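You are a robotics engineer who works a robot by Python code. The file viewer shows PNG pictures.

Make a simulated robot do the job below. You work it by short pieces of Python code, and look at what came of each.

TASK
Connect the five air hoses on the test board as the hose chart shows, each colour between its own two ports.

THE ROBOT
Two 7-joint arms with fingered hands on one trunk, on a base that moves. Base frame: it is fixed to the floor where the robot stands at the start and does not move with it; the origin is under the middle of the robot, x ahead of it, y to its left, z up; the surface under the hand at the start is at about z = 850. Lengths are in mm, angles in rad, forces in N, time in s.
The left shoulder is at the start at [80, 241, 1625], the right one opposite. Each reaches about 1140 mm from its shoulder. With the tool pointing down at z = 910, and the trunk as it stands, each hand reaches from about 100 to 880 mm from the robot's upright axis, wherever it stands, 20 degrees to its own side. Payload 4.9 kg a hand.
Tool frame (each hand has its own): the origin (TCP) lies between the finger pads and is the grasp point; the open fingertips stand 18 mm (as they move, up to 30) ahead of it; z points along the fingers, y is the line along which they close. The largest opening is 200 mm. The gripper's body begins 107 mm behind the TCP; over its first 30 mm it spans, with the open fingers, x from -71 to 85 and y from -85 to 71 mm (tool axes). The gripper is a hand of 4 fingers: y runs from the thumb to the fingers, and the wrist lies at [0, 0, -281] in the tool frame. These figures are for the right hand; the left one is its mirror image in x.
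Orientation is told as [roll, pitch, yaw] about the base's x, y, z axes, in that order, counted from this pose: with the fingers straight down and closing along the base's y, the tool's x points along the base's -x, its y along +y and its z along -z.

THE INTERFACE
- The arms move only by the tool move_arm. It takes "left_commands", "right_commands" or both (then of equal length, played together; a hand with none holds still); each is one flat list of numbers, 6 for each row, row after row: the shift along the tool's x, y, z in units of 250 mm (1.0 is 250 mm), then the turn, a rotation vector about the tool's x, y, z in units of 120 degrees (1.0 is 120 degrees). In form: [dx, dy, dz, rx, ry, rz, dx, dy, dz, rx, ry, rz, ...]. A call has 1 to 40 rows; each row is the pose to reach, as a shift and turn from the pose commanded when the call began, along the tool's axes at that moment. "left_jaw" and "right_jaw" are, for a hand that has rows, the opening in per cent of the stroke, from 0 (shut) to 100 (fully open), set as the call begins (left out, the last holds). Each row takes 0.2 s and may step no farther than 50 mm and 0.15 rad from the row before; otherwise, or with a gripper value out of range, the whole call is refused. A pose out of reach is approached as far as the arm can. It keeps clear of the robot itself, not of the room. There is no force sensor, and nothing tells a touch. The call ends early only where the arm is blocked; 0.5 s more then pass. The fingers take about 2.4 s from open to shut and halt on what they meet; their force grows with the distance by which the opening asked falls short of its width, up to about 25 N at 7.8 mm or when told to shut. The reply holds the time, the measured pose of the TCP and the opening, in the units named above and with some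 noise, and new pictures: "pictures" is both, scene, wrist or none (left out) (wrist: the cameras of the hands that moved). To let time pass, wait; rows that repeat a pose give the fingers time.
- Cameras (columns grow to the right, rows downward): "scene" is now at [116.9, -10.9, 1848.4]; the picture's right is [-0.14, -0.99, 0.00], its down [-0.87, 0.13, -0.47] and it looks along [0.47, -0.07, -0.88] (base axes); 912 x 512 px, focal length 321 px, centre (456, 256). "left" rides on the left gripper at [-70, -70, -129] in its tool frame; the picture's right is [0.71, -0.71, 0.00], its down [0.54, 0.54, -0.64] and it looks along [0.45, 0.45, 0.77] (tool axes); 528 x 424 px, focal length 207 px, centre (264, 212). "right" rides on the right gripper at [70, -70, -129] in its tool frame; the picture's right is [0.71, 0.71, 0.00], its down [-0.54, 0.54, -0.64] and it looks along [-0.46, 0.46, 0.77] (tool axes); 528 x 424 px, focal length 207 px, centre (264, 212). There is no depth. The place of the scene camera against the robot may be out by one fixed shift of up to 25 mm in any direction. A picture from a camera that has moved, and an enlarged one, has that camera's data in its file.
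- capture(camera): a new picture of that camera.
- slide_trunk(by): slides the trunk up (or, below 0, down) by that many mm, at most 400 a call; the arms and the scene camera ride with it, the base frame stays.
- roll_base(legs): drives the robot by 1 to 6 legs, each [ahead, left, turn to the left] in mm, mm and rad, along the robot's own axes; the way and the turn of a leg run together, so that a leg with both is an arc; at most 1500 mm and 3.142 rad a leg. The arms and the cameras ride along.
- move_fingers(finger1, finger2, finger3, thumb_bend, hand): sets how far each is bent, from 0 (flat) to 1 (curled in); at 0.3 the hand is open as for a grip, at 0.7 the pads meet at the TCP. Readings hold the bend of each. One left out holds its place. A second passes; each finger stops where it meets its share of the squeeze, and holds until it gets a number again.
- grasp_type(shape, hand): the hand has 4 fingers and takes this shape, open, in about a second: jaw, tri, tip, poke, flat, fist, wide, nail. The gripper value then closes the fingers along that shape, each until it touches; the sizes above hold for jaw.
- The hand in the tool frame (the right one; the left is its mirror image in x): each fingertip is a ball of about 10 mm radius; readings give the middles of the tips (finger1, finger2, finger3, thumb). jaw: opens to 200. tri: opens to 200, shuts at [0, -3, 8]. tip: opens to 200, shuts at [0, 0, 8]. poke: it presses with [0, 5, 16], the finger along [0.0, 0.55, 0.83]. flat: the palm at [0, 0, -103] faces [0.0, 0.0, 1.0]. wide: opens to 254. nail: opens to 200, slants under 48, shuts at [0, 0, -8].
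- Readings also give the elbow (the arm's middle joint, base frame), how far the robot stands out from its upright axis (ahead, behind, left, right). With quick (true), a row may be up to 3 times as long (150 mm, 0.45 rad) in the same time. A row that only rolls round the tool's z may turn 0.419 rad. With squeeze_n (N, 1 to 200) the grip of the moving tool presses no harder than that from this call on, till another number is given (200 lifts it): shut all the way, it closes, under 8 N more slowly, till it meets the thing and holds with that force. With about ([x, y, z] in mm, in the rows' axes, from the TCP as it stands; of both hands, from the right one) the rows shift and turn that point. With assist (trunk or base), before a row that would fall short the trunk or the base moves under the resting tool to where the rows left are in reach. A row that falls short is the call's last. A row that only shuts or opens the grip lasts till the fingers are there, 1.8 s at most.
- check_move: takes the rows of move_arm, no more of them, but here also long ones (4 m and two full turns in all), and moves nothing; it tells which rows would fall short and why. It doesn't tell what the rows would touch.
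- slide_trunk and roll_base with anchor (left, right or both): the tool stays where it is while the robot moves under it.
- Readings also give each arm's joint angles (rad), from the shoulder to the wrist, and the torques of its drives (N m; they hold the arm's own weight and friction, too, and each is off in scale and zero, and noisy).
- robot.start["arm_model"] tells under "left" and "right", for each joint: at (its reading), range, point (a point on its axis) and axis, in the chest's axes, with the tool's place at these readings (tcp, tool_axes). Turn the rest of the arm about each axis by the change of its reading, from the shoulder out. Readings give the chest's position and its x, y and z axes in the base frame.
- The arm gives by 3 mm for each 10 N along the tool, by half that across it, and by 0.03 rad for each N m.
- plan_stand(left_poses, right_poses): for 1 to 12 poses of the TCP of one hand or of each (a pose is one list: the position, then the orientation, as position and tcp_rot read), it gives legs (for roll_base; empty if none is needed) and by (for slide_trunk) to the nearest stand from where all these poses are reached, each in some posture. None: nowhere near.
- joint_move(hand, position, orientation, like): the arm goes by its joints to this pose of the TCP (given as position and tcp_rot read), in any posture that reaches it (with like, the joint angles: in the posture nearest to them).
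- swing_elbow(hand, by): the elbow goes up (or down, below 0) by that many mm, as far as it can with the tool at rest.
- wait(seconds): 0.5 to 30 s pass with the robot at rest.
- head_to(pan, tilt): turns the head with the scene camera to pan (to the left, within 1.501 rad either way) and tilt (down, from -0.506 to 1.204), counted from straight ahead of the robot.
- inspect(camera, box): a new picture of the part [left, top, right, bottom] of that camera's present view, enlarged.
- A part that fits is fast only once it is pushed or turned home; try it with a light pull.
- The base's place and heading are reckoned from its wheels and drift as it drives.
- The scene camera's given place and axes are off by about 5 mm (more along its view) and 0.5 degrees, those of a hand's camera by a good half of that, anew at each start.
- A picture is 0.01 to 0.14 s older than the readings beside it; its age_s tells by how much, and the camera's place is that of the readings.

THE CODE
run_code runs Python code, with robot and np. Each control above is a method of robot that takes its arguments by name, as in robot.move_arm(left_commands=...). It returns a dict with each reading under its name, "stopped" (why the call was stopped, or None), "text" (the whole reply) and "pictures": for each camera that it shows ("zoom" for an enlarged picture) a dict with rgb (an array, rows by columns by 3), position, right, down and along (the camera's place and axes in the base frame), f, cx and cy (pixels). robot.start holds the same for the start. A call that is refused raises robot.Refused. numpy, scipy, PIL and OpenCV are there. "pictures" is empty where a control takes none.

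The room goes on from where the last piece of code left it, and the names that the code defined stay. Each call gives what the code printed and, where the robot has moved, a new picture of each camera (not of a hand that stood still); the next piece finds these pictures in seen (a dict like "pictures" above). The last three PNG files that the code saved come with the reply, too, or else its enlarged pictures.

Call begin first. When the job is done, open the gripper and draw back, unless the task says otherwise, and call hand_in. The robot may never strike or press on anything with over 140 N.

Request:
begin()

```text
The code runs in /workdir/runs/start0.
clock: 0.0
left_position: [693.9, 411.5, 1159.0]
left_tcp_rot: [-0.001, 0.0, 0.0]
left_gripper_width: 200.1
left_shape: jaw
left_bend: [0.3, 0.3, 0.3, 0.3]
left_fingertips: [[-109.5, 0.0, 8.0], [-0.1, 110.1, 8.1], [110.2, 0.3, 8.2], [0.0, -110.1, 8.2]]
left_joint angles: [0.857, 0.682, -0.867, 1.607, 0.564, -2.019, 1.724]
left_joint torques: [-1.25, 28.89, 9.15, 8.15, -0.05, -0.15, 0.23]
left_elbow: [302.6, 448.3, 1294.2]
right_position: [748.4, -336.3, 1186.8]
right_tcp_rot: [0.0, 0.002, 0.0]
right_gripper_width: 200.2
right_shape: jaw
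right_bend: [0.3, 0.3, 0.3, 0.3]
right_fingertips: [[108.1, 0.7, 8.3], [0.2, 108.4, 7.6], [-109.0, 0.2, 8.3], [0.2, -110.4, 7.8]]
right_joint angles: [0.635, 0.761, -0.78, 1.499, 0.569, -2.019, -1.312]
right_joint torques: [0.8, 32.36, 4.03, 14.55, 0.1, 0.02, -0.15]
right_elbow: [361.5, -418.0, 1321.8]
trunk travel left (down, up): [-643.0, 197.0]
robot x, y, heading: [-0.8, 0.1, -0.002]
stands out: [869.0, 300.0, 533.0, 495.0]
chest position: [8.3, 0.7, 1625.6]
chest axes: [[1.0, 0.0, -0.0048], [0.0, 1.0, -0.0002], [0.0048, 0.0002, 1.0]]
head pan, tilt: [-0.145, 1.072]
at 0 s; pictures: scene, right, left
```

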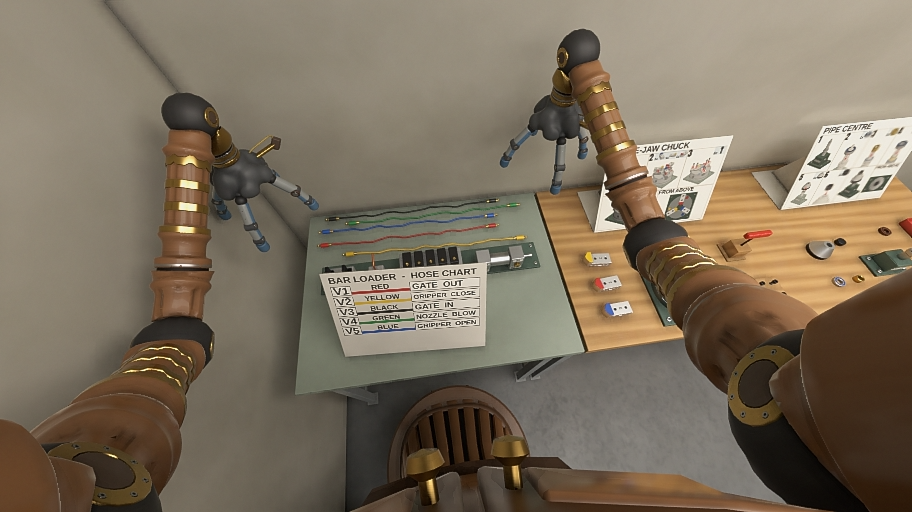

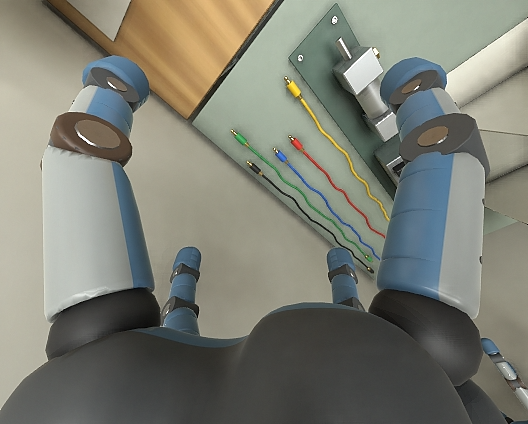

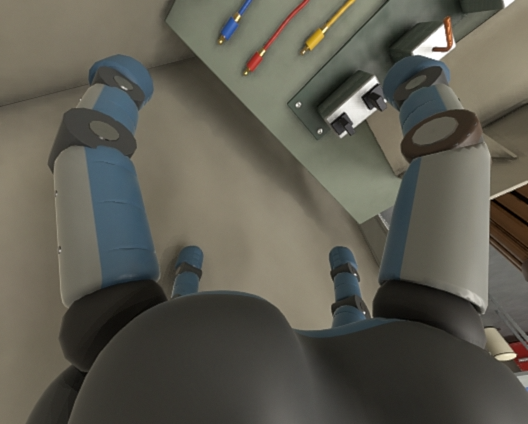

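```python
from PIL import Image
import cv2, json
print(robot.start.keys())
print(json.dumps(robot.start['arm_model'])[:3000])
def save(p,name,scale=1):
    im=Image.fromarray(np.asarray(p['rgb']).astype(np.uint8))
    if scale!=1: im=im.resize((int(im.width*scale),int(im.height*scale)),Image.LANCZOS)
    im.save(name)
r=robot.inspect(camera='scene',box=[300,180,560,370])
print(r['text'])
z1=r['pictures']['zoom']; print({k:v for k,v in z1.items() if k!='rgb'}, z1['rgb'].shape)
save(z1,'a.png')
r=robot.inspect(camera='scene',box=[310,230,440,290])
save(r['pictures']['zoom'],'b.png')
r=robot.inspect(camera='scene',box=[420,230,550,290])
save(r['pictures']['zoom'],'c.png')
```

```text
dict_keys(['stopped', 'text', 'clock', 'left_position', 'left_tcp_rot', 'left_gripper_width', 'left_shape', 'left_bend', 'left_fingertips', 'left_joint angles', 'left_joint torques', 'left_elbow', 'right_position', 'right_tcp_rot', 'right_gripper_width', 'right_shape', 'right_bend', 'right_fingertips', 'right_joint angles', 'right_joint torques', 'right_elbow', 'trunk travel left (down, up)', 'robot x, y, heading', 'stands out', 'chest position', 'chest axes', 'head pan, tilt', 'pictures', 'arm_model'])
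{"left": {"at": [0.85765, 0.6833, -0.86813, 1.60745, 0.56426, -2.01882, 1.72421], "range": [[-1.8675, 1.8675], [-1.15192, 2.16421], [-2.56563, 2.56563], [0.03491, 2.56563], [-2.86234, 2.86234], [-2.00713, 2.00713], [-3.00197, 3.00197]], "point": [[71.6, 240.5, 110.9], [72.2, 240.5, 0.6], [128.1, 304.6, -103.2], [295.9, 449.2, -328.2], [431.7, 450.6, -301.4], [680.8, 411.9, -177.8], [681.3, 411.9, -247.8]], "axis": [[-0.0048, -0.0002, 1.0], [0.7563, -0.6542, 0.0035], [-0.4168, -0.4777, 0.7734], [0.104, -0.8703, -0.4815], [-0.8872, 0.1376, -0.4404], [-0.1526, -0.9883, -0.0015], [-0.0081, -0.0003, 1.0]], "slides": [false, false, false, false, false, false, false], "tcp": [683.0, 412.0, -458.5], "tool_axes": [[-1.0, -0.0002, -0.0081], [-0.0002, 1.0, 0.0003], [0.0081, 0.0003, -1.0]]}, "right": {"at": [0.636, 0.76184, -0.78051, 1.49924, 0.5688, -2.02022, -1.31231], "range": [[-1.8675, 1.8675], [-1.15192, 2.16421], [-2.56563, 2.56563], [0.03491, 2.56563], [-2.86234, 2.86234], [-2.00713, 2.00713], [-3.00197, 3.00197]], "point": [[71.6, -241.4, 110.8], [72.2, -241.3, 0.4], [147.1, -296.3, -96.3], [356.4, -413.8, -301.5], [491.5, -401.1, -274.4], [734.9, -336.4, -150.4], [735.5, -336.4, -220.4]], "axis": [[0.0048, 0.0002, -1.0], [-0.594, -0.8045, -0.0031], [0.5587, -0.4098, -0.721], [-0.0148, -0.8742, 0.4854], [0.8671, 0.2306, 0.4417], [0.2557, -0.9667, 0.0026], [0.0085, -0.0004, -1.0]], "slides": [false, false, false, false, false, false, false], "tcp": [737.3, -336.5, -431.1], "tool_axes": [[-1.0, -0.0002, -0.0085], [-0.0002, 1.0, -0.0004], [0.0085, -0.0004, -1.0]]}}
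2.69 times; it has an f, cx and cy of its own
{'position': array([ 116.9,  -10.9, 1848.4]), 'right': array([-1.442e-01, -9.896e-01,  9.000e-04]), 'down': array([-0.8709,  0.1264, -0.4749]), 'along': array([ 0.4698, -0.0693, -0.88  ]), 'f': 865.7, 'cx': 526.1, 'cy': 204.8, 'age_s': 0.035} (512, 912, 3)
at 0 s; pictures: a.png, b.png, c.png
```

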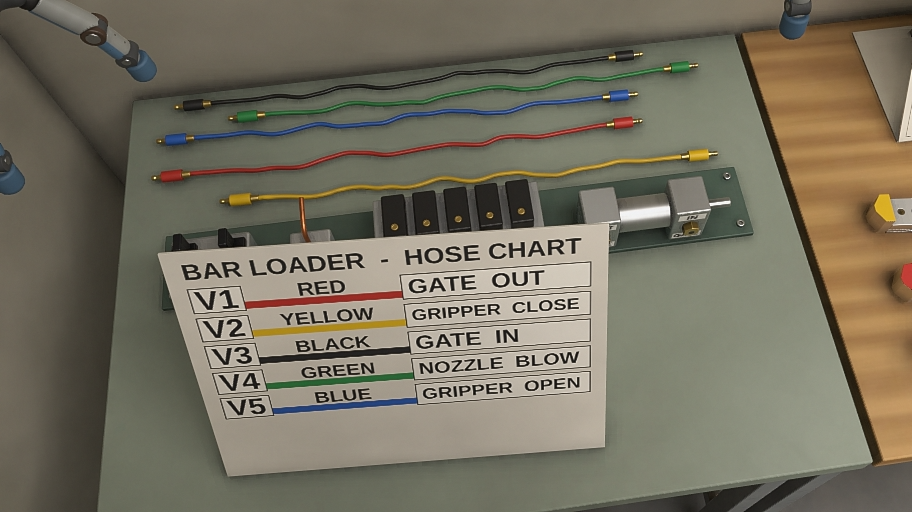

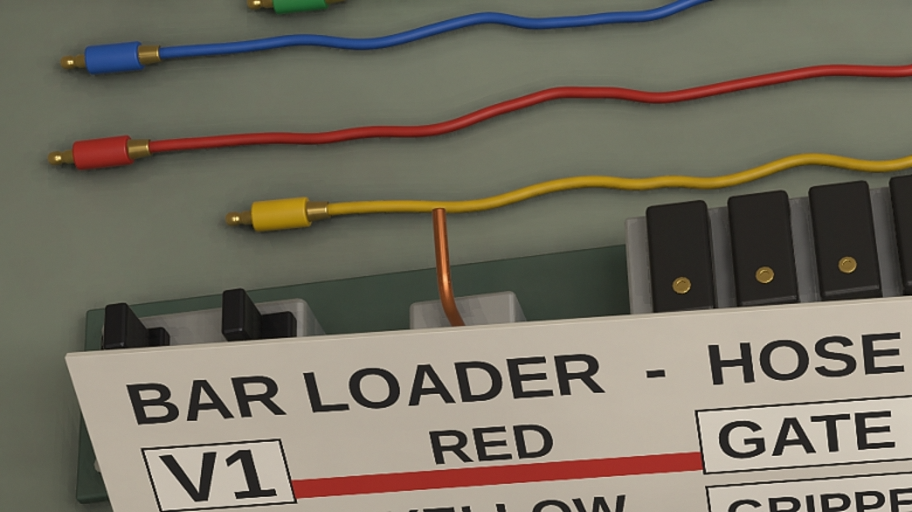

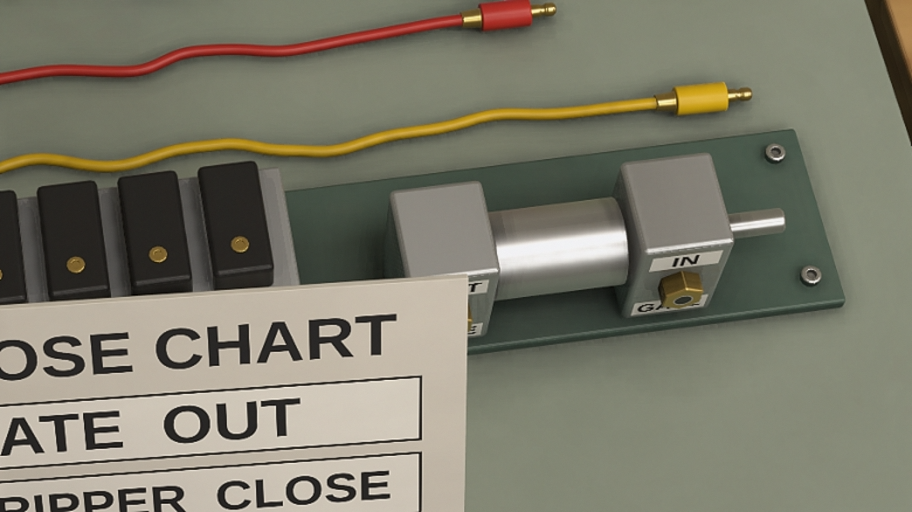

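```python
from scipy.spatial.transform import Rotation as Rot
def ray(p,u,v):
    d=np.array(p['along'])+np.array(p['right'])*(u-p['cx'])/p['f']+np.array(p['down'])*(v-p['cy'])/p['f']
    return np.array(p['position'],float),d/np.linalg.norm(d)
def hit(p,u,v,z=850,ax=2):
    o,d=ray(p,u,v); return o+d*(z-o[ax])/d[ax]
def proj(p,X):
    d=np.array(X,float)-p['position']; 
    z=d@np.array(p['along'])
    return np.stack([p['cx']+p['f']*(d@np.array(p['right']))/z,p['cy']+p['f']*(d@np.array(p['down']))/z],-1)
def tri(*obs):
    A=np.zeros((3,3));b=np.zeros(3)
    rs=[ray(*o) for o in obs]
    for o,d in rs:
        M=np.eye(3)-np.outer(d,d);A+=M;b+=M@o
    X=np.linalg.solve(A,b)
    return X,[round(float(np.linalg.norm(np.cross(X-o,d))),1) for o,d in rs]
np.set_printoptions(precision=1,suppress=True)
for n,(u,v) in dict(tblBL=(135,100),tblBR=(738,35),tblFR=(872,463),chartBL=(229,475),chartBR=(604,446),brdBL=(166,237),brdBR=(733,168),brdFR=(753,233),blkL=(192,105),blkR=(625,56),grL=(246,116),grR=(681,67),blL=(175,139),blR=(620,96),redL=(170,176),redR=(624,123),yL=(239,200),yR=(699,155)).items():
    print(n,hit(z1,u,v,850))
s0=robot.start['pictures']
print(hit(s0['scene'],296,393))
for h in ['left','right']:
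    print(h,{k:v for k,v in s0[h].items() if k!='rgb'})
r=robot.inspect(camera='right',box=[220,0,528,280]); save(r['pictures']['zoom'],'a.png'); zr=r['pictures']['zoom']
r=robot.inspect(camera='left',box=[200,0,528,240]); save(r['pictures']['zoom'],'b.png'); zl=r['pictures']['zoom']
```

```text
tblBL [893.8 428.9 850. ]
tblBR [ 885.2 -437.8  850. ]
tblFR [ 265.9 -428.3  850. ]
chartBL [357.1 289.8 850. ]
chartBR [ 328.1 -132.3  850. ]
brdBL [669.9 374.9 850. ]
brdBR [ 665.5 -372.3  850. ]
brdFR [ 567.1 -372.9  850. ]
blkL [873.7 349.5 850. ]
blkR [ 871.1 -266.1  850. ]
grL [844.2 274.8 850. ]
grR [ 840.2 -341.7  850. ]
blL [819.9 370.4 850. ]
blR [ 803.  -245.2  850. ]
redL [761.4 374.3 850. ]
redR [ 757.5 -241.8  850. ]
yL [711.2 282.8 850. ]
yR [ 692. -332.  850.]
[273.9 429.2 850. ]
left {'position': array([ 764.4,  342.8, 1288.8]), 'right': array([-0.7, -0.7,  0. ]), 'down': array([-0.5,  0.5,  0.6]), 'along': array([-0.5,  0.5, -0.8]), 'f': 206.8, 'cx': 264.0, 'cy': 212.0, 'age_s': 0.036}
right {'position': array([ 680.1, -406.3, 1315.6]), 'right': array([-0.7,  0.7,  0. ]), 'down': array([0.5, 0.5, 0.6]), 'along': array([ 0.5,  0.5, -0.8]), 'f': 206.8, 'cx': 264.0, 'cy': 212.0, 'age_s': 0.027}
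at 0 s; pictures: a.png, b.png
```

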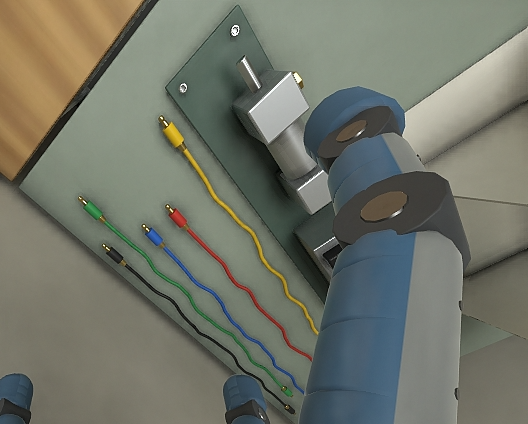

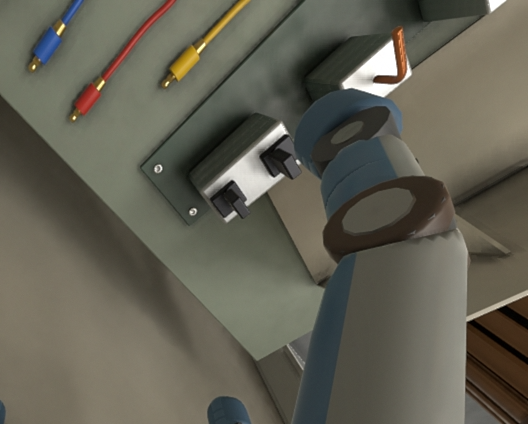

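```python
np.set_printoptions(precision=2,suppress=True)
R0=np.diag([-1.,1,-1])
def rpy2R(r): return Rot.from_euler('xyz',r).as_matrix()@R0
def R2rpy(R): return Rot.from_matrix(R@R0.T).as_euler('xyz')
ST={'last':robot.start}
CMD={}
def meas(h,r=None):
    r=r or ST['last']
    return np.array(r[h+'_position'],float),rpy2R(r[h+'_tcp_rot'])
for h in ['left','right']: CMD[h]=meas(h)
def upd(r):
    ST['last']=r; return r
def sync(h): CMD[h]=meas(h)
def rows_for(h,wps,step=40,rstep=0.12):
    p0,Ra=CMD[h]; rows=[]; pc,Rc=p0,Ra
    for (p,R) in wps:
        p=np.array(p,float); R=Rc if R is None else R
        rv=Rot.from_matrix(Rc.T@R).as_rotvec()
        n=max(1,int(np.ceil(max(np.linalg.norm(p-pc)/step,np.linalg.norm(rv)/rstep))))
        for i in range(1,n+1):
            t=i/n; pp=pc+(p-pc)*t; RR=Rc@Rot.from_rotvec(rv*t).as_matrix()
            rows.append(list(Ra.T@(pp-p0)/250)+list(Rot.from_matrix(Ra.T@RR).as_rotvec()/np.radians(120)))
        pc,Rc=p,R
    return rows,(pc,Rc)
def path(h,wps,step=40,rstep=0.12,jaw=None,hold=0,verbose=True,**kw):
    rows,end=rows_for(h,wps,step,rstep)
    rows+= [rows[-1]]*hold
    assert len(rows)<=40,len(rows)
    a={h+'_commands':[float(x) for r in rows for x in r]}
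    if jaw is not None: a[h+'_jaw']=float(jaw)
    r=upd(robot.move_arm(**a,**kw))
    p,R=meas(h)
    e=p-end[0]; er=Rot.from_matrix(R@end[1].T).as_rotvec()
    if r['stopped']:
        print('STOPPED',r['stopped']); CMD[h]=(p,R)
    else: CMD[h]=end
    if verbose: print(h,'at',p,'err',e,'rerr',np.round(er*1000),'w',r[h+'_gripper_width'],'t',r['clock'])
    return r
def go(h,p,R=None,**kw): return path(h,[(p,R)],**kw)
def chk(h,wps):
    rows,end=rows_for(h,wps,400,1.0)
    r=robot.check_move(**{h+'_commands':[float(x) for r in rows for x in r]}); print(r['text']); return r
def cap(c): return robot.capture(camera=c)['pictures'][c]
def zoom(c,box): return robot.inspect(camera=c,box=[int(b) for b in box])['pictures']['zoom']
print('left wall',hit(s0['scene'],347,400,0),hit(s0['scene'],345,500,0))
r=upd(robot.grasp_type(shape='flat',hand='right'))
r=go('right',[600,-300,1130],rpy2R([0,0,0]))
print(r['text'])
```

```text
left wall [334.01 535.38   0.  ] [-94.25 538.08   0.  ]
right at [ 598.3 -301.  1130.1] err [-1.7 -1.   0.1] rerr [0. 0. 0.] w 195.4 t 3.1
clock: 3.1
left_position: [693.9, 412.4, 1158.9]
left_tcp_rot: [-0.001, 0.0, 0.0]
left_gripper_width: 200.1
left_shape: jaw
left_bend: [0.3, 0.3, 0.3, 0.3]
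left_fingertips: [[-109.5, 0.0, 8.0], [-0.1, 110.1, 8.1], [110.2, 0.3, 8.2], [0.0, -110.1, 8.2]]
left_joint angles: [0.857, 0.684, -0.867, 1.604, 0.565, -2.019, 1.724]
left_joint torques: [-1.5, 29.05, 9.08, 7.82, -0.04, -0.07, 0.19]
left_elbow: [303.2, 449.6, 1294.9]
right_position: [598.3, -301.0, 1130.1]
right_tcp_rot: [0.0, 0.0, 0.0]
right_gripper_width: 195.4
right_shape: flat
right_bend: [0.57, 0.56, 0.57, 0.76]
right_fingertips: [[32.2, 5.2, 18.6], [-0.9, 36.0, 19.7], [-32.0, 4.3, 19.1], [0.1, 27.7, -9.9]]
right_joint angles: [1.082, 0.599, -1.288, 1.932, 0.644, -2.023, -1.101]
right_joint torques: [0.65, 21.03, 4.51, 13.67, 0.23, 0.05, -0.22]
right_elbow: [238.8, -451.7, 1261.8]
right joints allow a turn about the tool's z of: [4.014, -2.269]
trunk travel left (down, up): [-643.0, 197.0]
robot x, y, heading: [-0.8, 0.1, -0.002]
stands out: [814.0, 300.0, 533.0, 539.0]
chest position: [6.1, 0.7, 1624.8]
chest axes: [[1.0, -0.0001, -0.0039], [0.0001, 1.0, -0.0002], [0.0039, 0.0002, 1.0]]
head pan, tilt: [-0.145, 1.072]
at 3 s; pictures: scene, right
```

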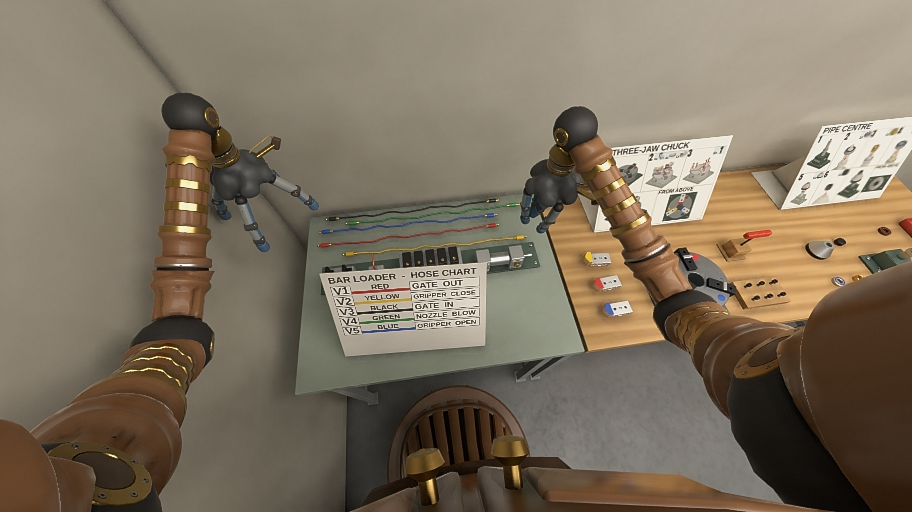

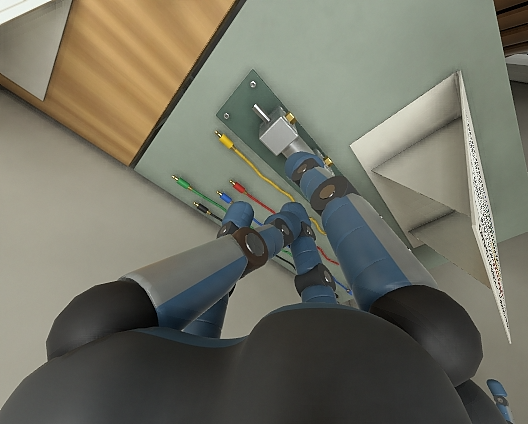

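```python
print('corner',hit(s0['scene'],105,0,545,1),hit(s0['scene'],300,240,545,1))
r=go('left',[660,330,1250],rpy2R([0,0,0]))
r=upd(robot.grasp_type(shape='jaw',hand='right'))
r=go('right',[520,-330,1080],rpy2R([0,0,0]))
pA=cap('right'); save(pA,'a.png',2)
zA=zoom('right',[170,60,400,245]); save(zA,'b.png',2)
```

```text
corner [ 923.07  545.   1541.73] [917.6  545.   672.04]
STOPPED stopped in row 3 (left hand): the arm was blocked; the commanded pose is now the measured one
left at [ 689.4  394.8 1174.8] err [ 29.4  64.8 -75.2] rerr [-1.  1.  1.] w 200.1 t 3.9
right at [ 520.1 -331.4 1077.4] err [ 0.1 -1.4 -2.6] rerr [ 1.  2. -0.] w 199.3 t 6.7
at 7 s; pictures: scene, right, left, a.png, b.png
```

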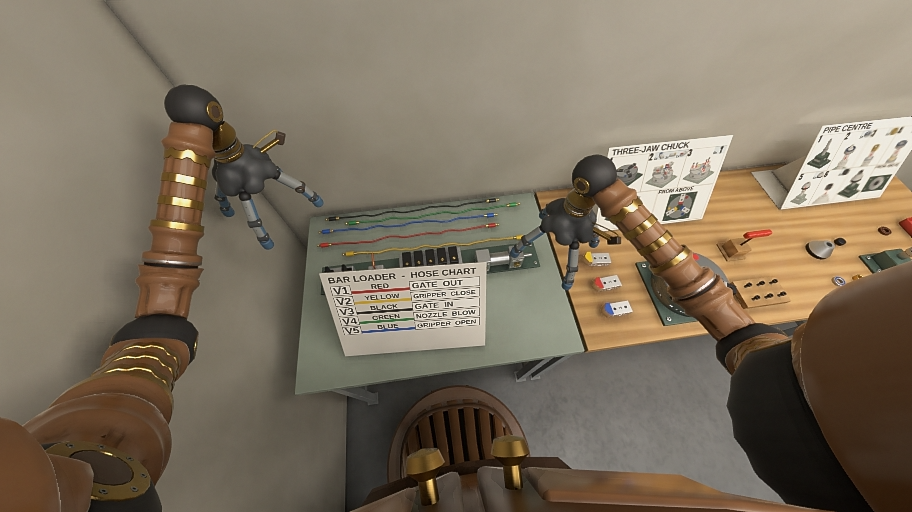

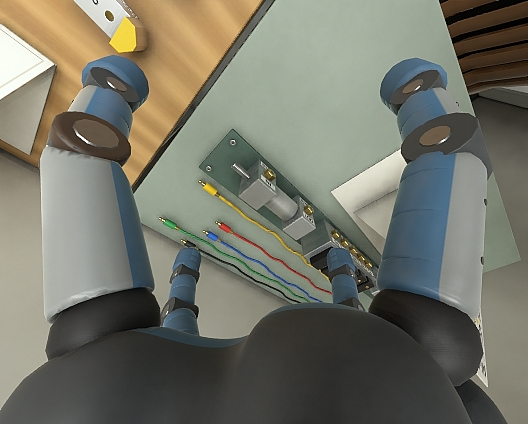

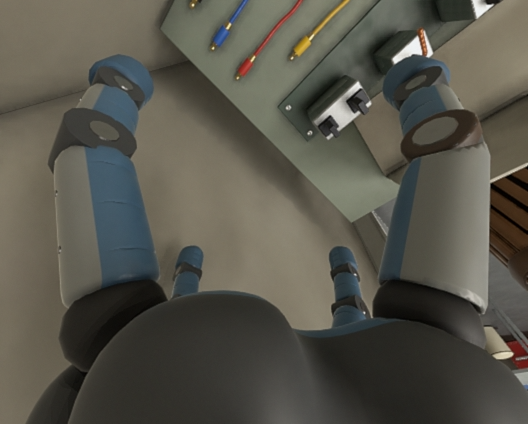

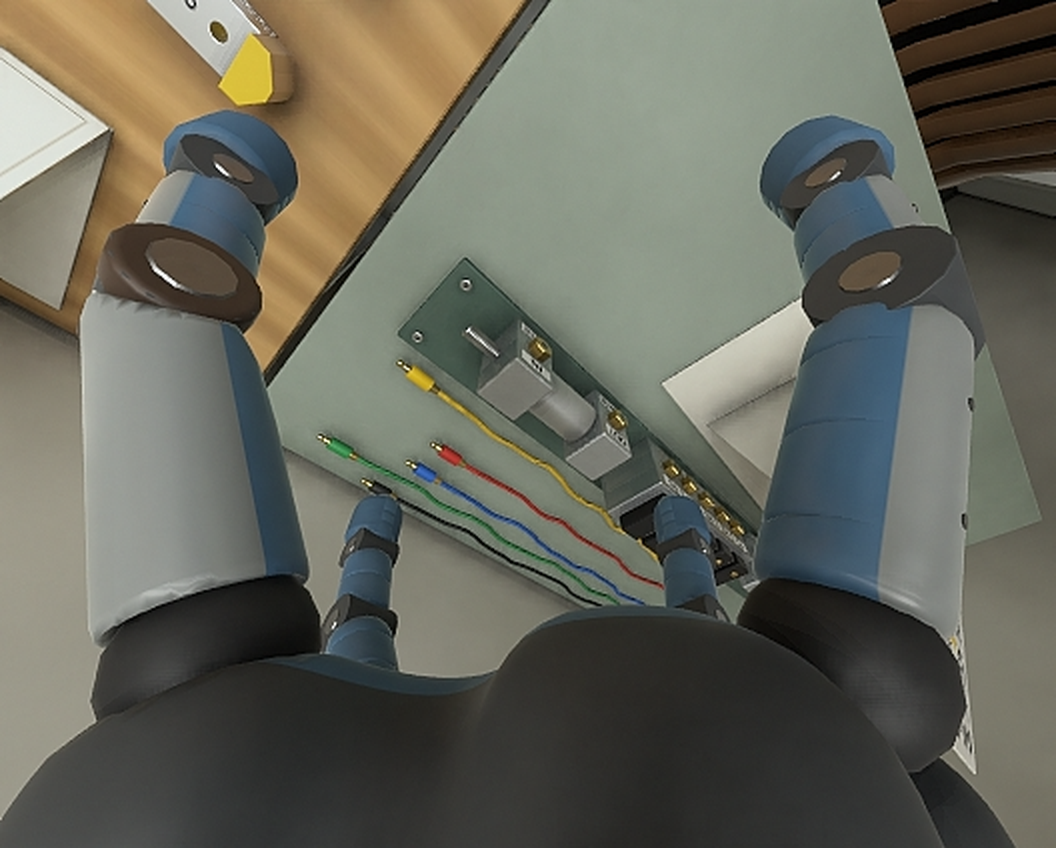

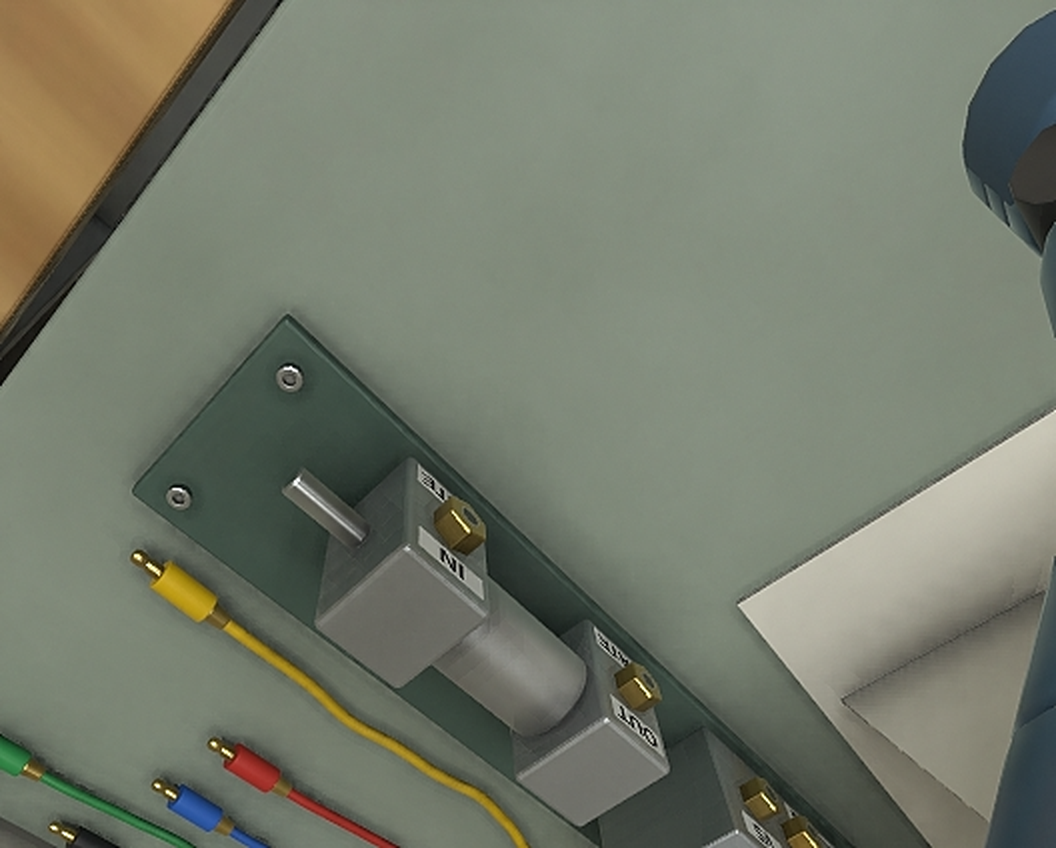

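```python
print(ST['last']['text'])
r=upd(robot.head_to(pan=1.2,tilt=0.8))
pL=r['pictures']['scene']; save(pL,'a.png')
r=upd(robot.head_to(pan=-1.3,tilt=0.9))
pR=r['pictures']['scene']; save(pR,'b.png')
r=upd(robot.head_to(pan=0,tilt=1.1))
```

```text
clock: 6.7
left_position: [688.7, 394.8, 1175.1]
left_tcp_rot: [-0.001, 0.0, 0.0]
left_gripper_width: 200.1
left_shape: jaw
left_bend: [0.3, 0.3, 0.3, 0.3]
left_fingertips: [[-109.5, 0.0, 8.0], [-0.1, 110.1, 8.1], [110.2, 0.3, 8.2], [0.0, -110.1, 8.2]]
left_joint angles: [0.899, 0.737, -0.974, 1.649, 0.665, -2.019, 1.829]
left_joint torques: [-1.7, 29.08, 10.23, 7.32, -0.04, -0.07, 0.15]
left_elbow: [304.5, 467.4, 1308.6]
right_position: [520.1, -331.4, 1077.4]
right_tcp_rot: [0.001, 0.002, 0.0]
right_gripper_width: 199.3
right_shape: jaw
right_bend: [0.3, 0.3, 0.3, 0.3]
right_fingertips: [[109.1, -0.5, 7.8], [0.0, 109.9, 7.9], [-109.6, -0.1, 7.5], [0.2, -110.4, 8.0]]
right_joint angles: [1.449, 0.717, -1.724, 2.054, 0.737, -1.834, -1.012]
right_joint torques: [0.44, 17.6, 6.15, 13.62, 0.18, 0.01, -0.27]
right_elbow: [155.2, -522.6, 1282.0]
right joints allow a turn about the tool's z of: [4.189, -2.443]
trunk travel left (down, up): [-642.0, 198.0]
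robot x, y, heading: [-0.8, 0.1, -0.002]
stands out: [809.0, 300.0, 552.0, 614.0]
chest position: [5.3, 0.2, 1624.1]
chest axes: [[1.0, -0.0001, -0.0036], [0.0001, 1.0, 0.0001], [0.0036, -0.0001, 1.0]]
head pan, tilt: [-0.145, 1.072]
at 13 s; pictures: scene, a.png, b.png
```

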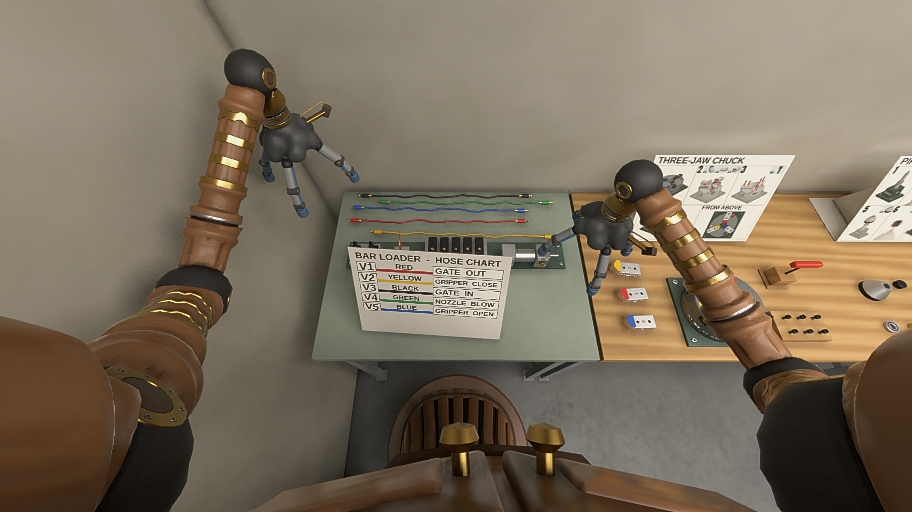

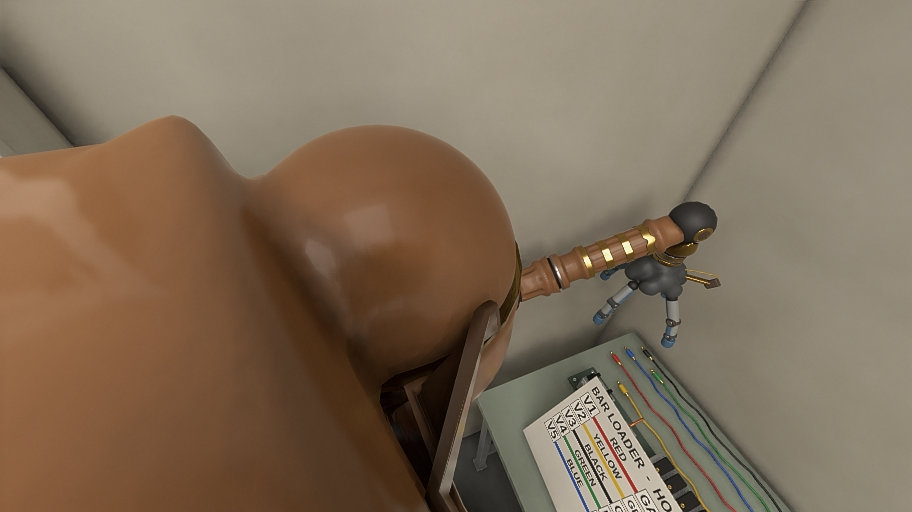

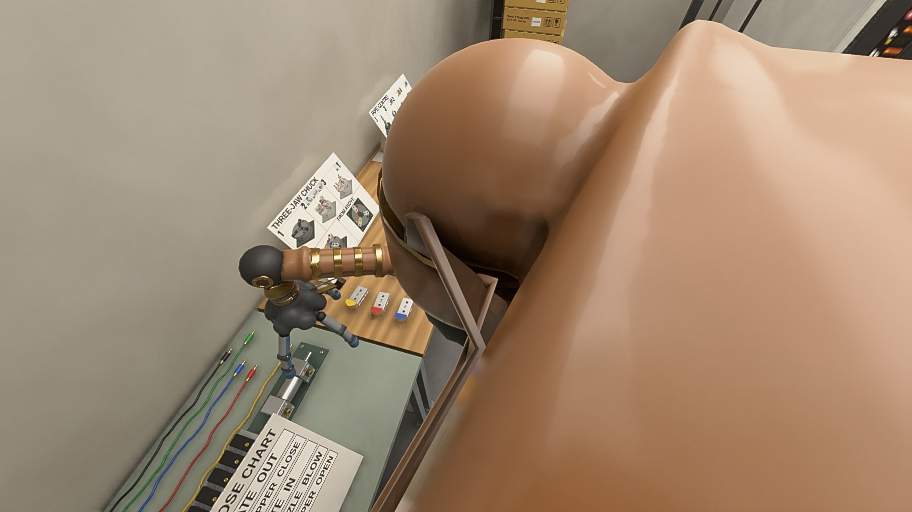

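```python
s1=seen['scene']
print('legs',hit(s1,382,378,0),hit(s1,530,380,0))
print('foot corner',hit(pA,331.5,191,852))
def brief(r=None):
    r=r or ST['last']
    for k in ['left_elbow','right_elbow','stands out','robot x, y, heading','chest position']: print(k,r[k],end='; ')
    print()
r=go('right',[520,-330,1080],rpy2R([0,0,np.radians(100)])); brief()
pB=cap('right'); save(pB,'a.png',2)
```

```text
legs [305.1  399.09   0.  ] [ 294.02 -398.71    0.  ]
foot corner [ 521.17 -132.95  852.  ]
right at [ 517.7 -331.  1079.6] err [-2.3 -1.  -0.4] rerr [-1.  1.  1.] w 199.3 t 17.2
left_elbow [303.5, 465.4, 1309.7]; right_elbow [227.2, -623.2, 1438.1]; stands out [809.0, 300.0, 551.0, 709.0]; robot x, y, heading [-0.8, 0.1, -0.002]; chest position [6.6, -1.2, 1626.0];
at 17 s; pictures: scene, right, a.png
```

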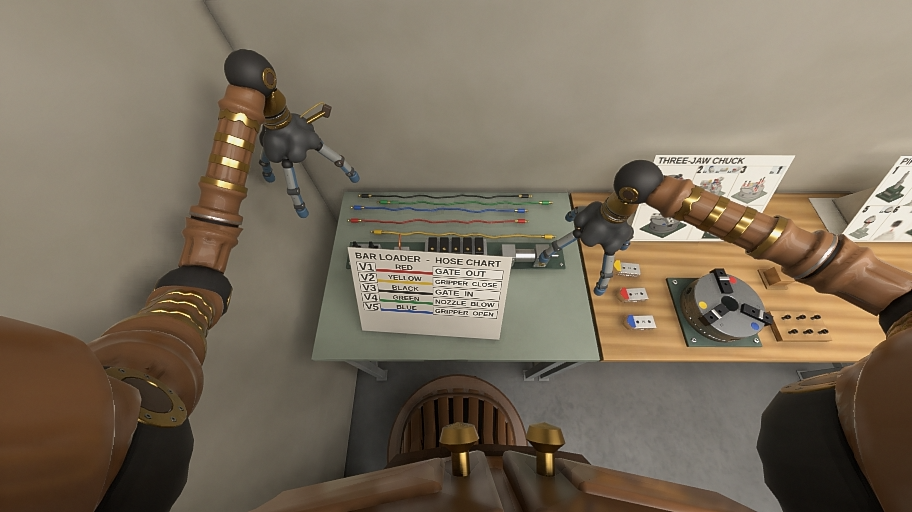

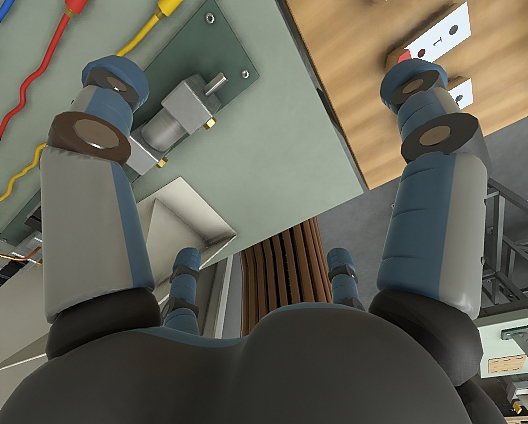

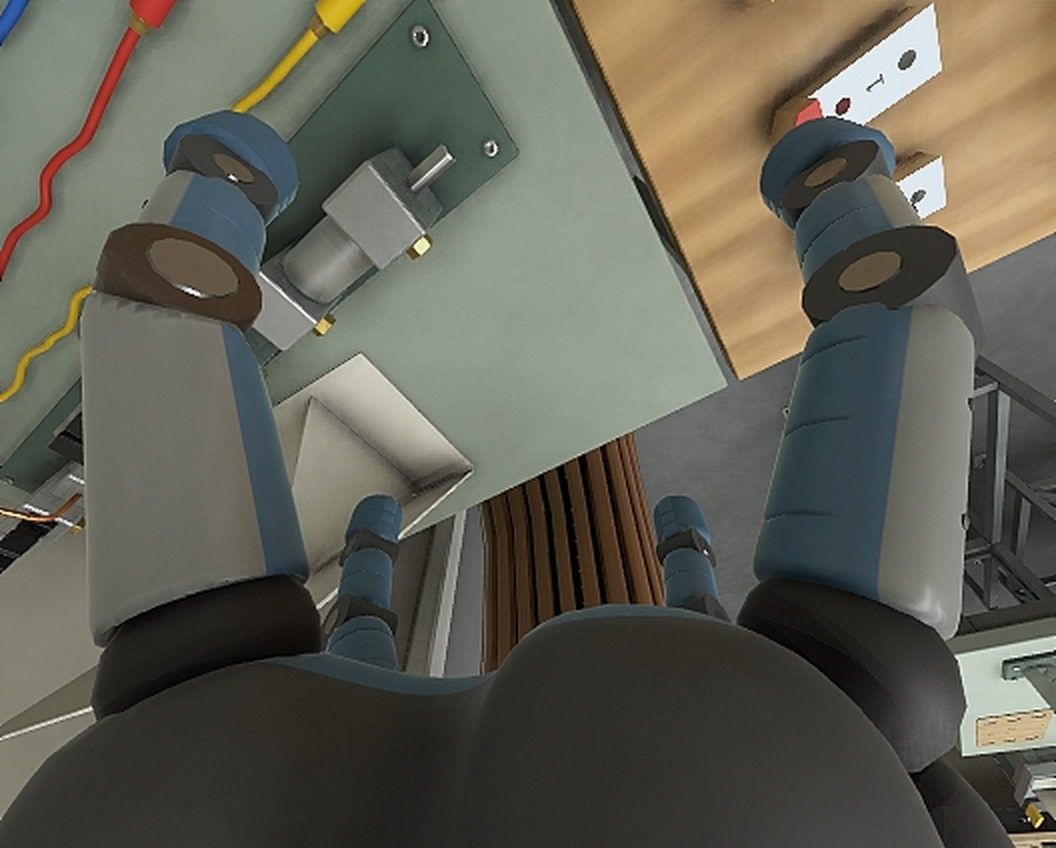

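```python
def zoom_at(c,X,half=45,p=None):
    p=p or cap(c); u,v=proj(p,X)
    W,H=(912,512) if c=='scene' else (528,424)
    hw=half; hh=half*H/W
    u=min(max(u,hw),W-hw); v=min(max(v,hh),H-hh)
    return zoom(c,[round(u-hw),round(v-hh),round(u+hw),round(v+hh)])
r=path('right',[([540,-330,1180],rpy2R([0,0,np.radians(20)])),([580,-60,1180],rpy2R([0,0,0]))]); brief()
pC=cap('right')
zC1=zoom_at('right',[585,0,900],60,pC); save(zC1,'a.png',2)
zC2=zoom_at('right',[585,250,900],50,pC); save(zC2,'b.png',2)
```

```text
right at [ 577.3  -60.6 1177.1] err [-2.7 -0.6 -2.9] rerr [ 0.  0. -1.] w 199.3 t 22.2
left_elbow [302.4, 468.5, 1308.0]; right_elbow [417.4, -446.8, 1413.6]; stands out [809.0, 300.0, 552.0, 525.0]; robot x, y, heading [-0.8, 0.1, -0.002]; chest position [7.5, 1.6, 1625.9];
at 22 s; pictures: scene, right, a.png, b.png
```

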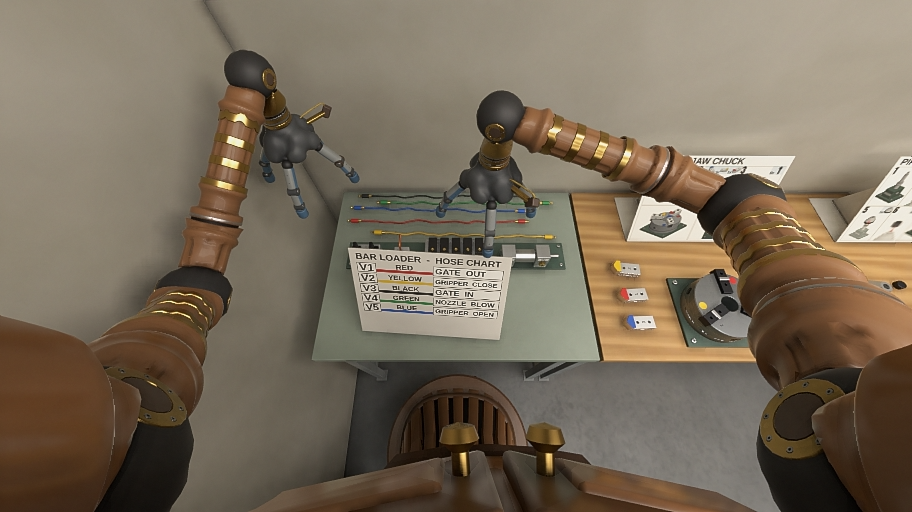

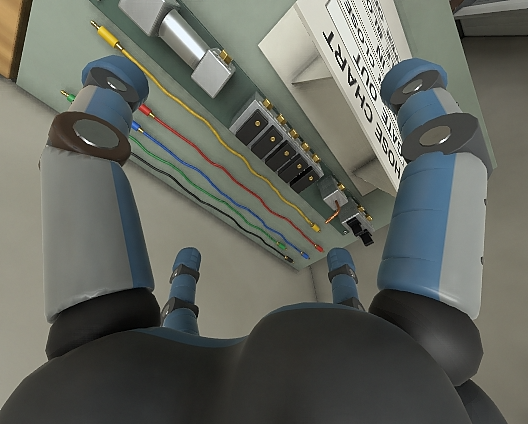

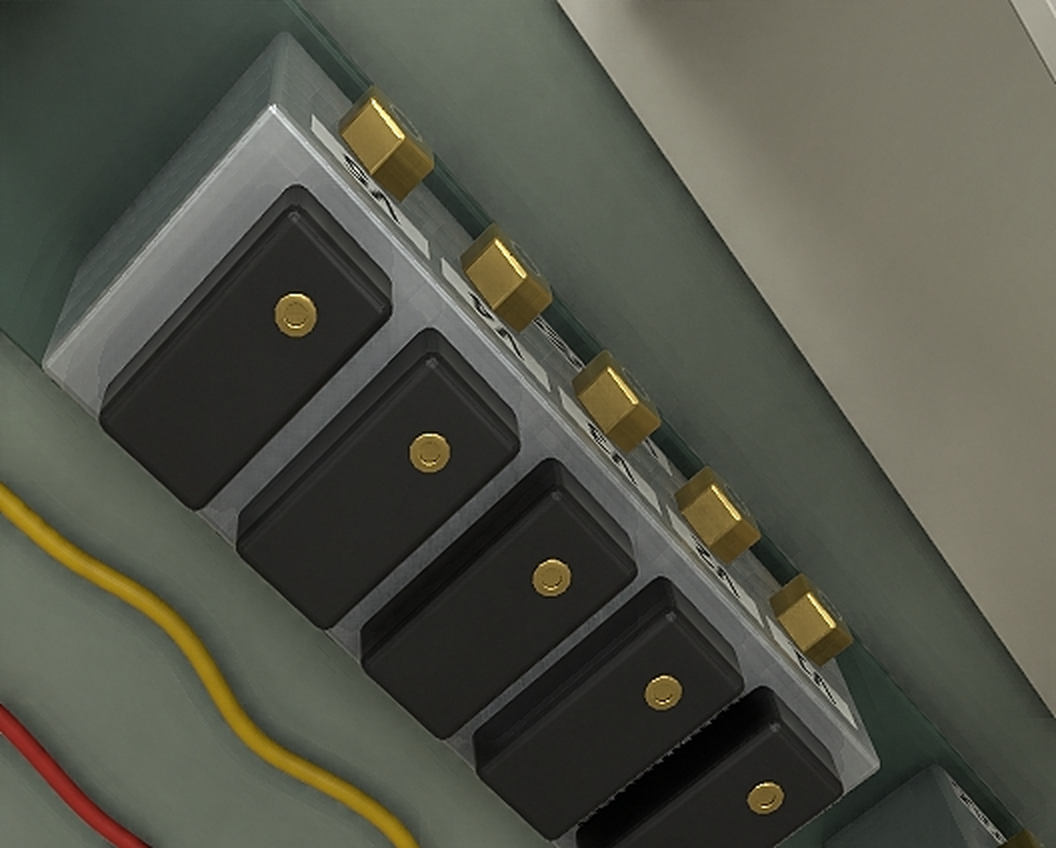

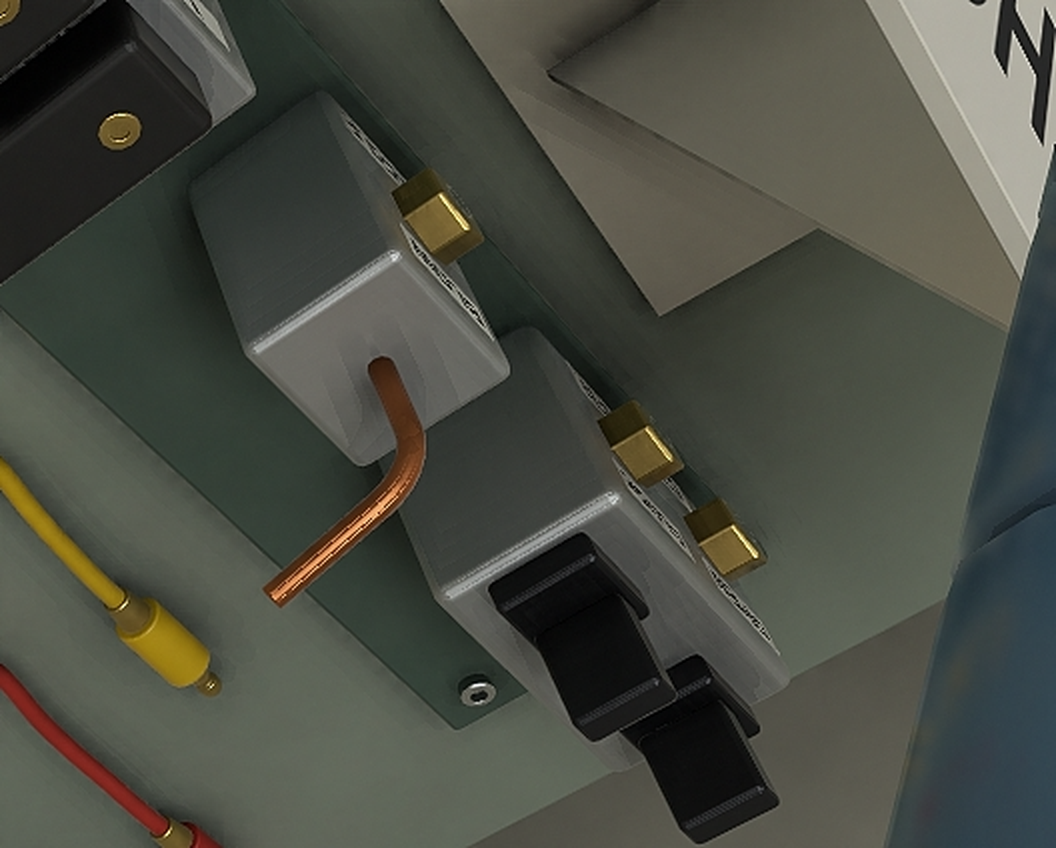

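```python
r=go('right',[535,170,1170],rpy2R([0,0,np.radians(10)])); brief()
pD=cap('right')
zD1=zoom_at('right',[585,280,900],44,pD); save(zD1,'a.png',2)
zD2=zoom_at('right',[585,170,900],44,pD); save(zD2,'b.png',2)
```

```text
right at [ 531.7  169.1 1167.5] err [-3.3 -0.9 -2.5] rerr [-1.  4.  0.] w 199.3 t 24.4
left_elbow [303.5, 470.4, 1307.5]; right_elbow [481.7, -241.6, 1418.7]; stands out [809.0, 300.0, 552.0, 327.0]; robot x, y, heading [-0.8, 0.1, -0.002]; chest position [7.3, -0.3, 1624.5];
at 24 s; pictures: scene, right, a.png, b.png
```

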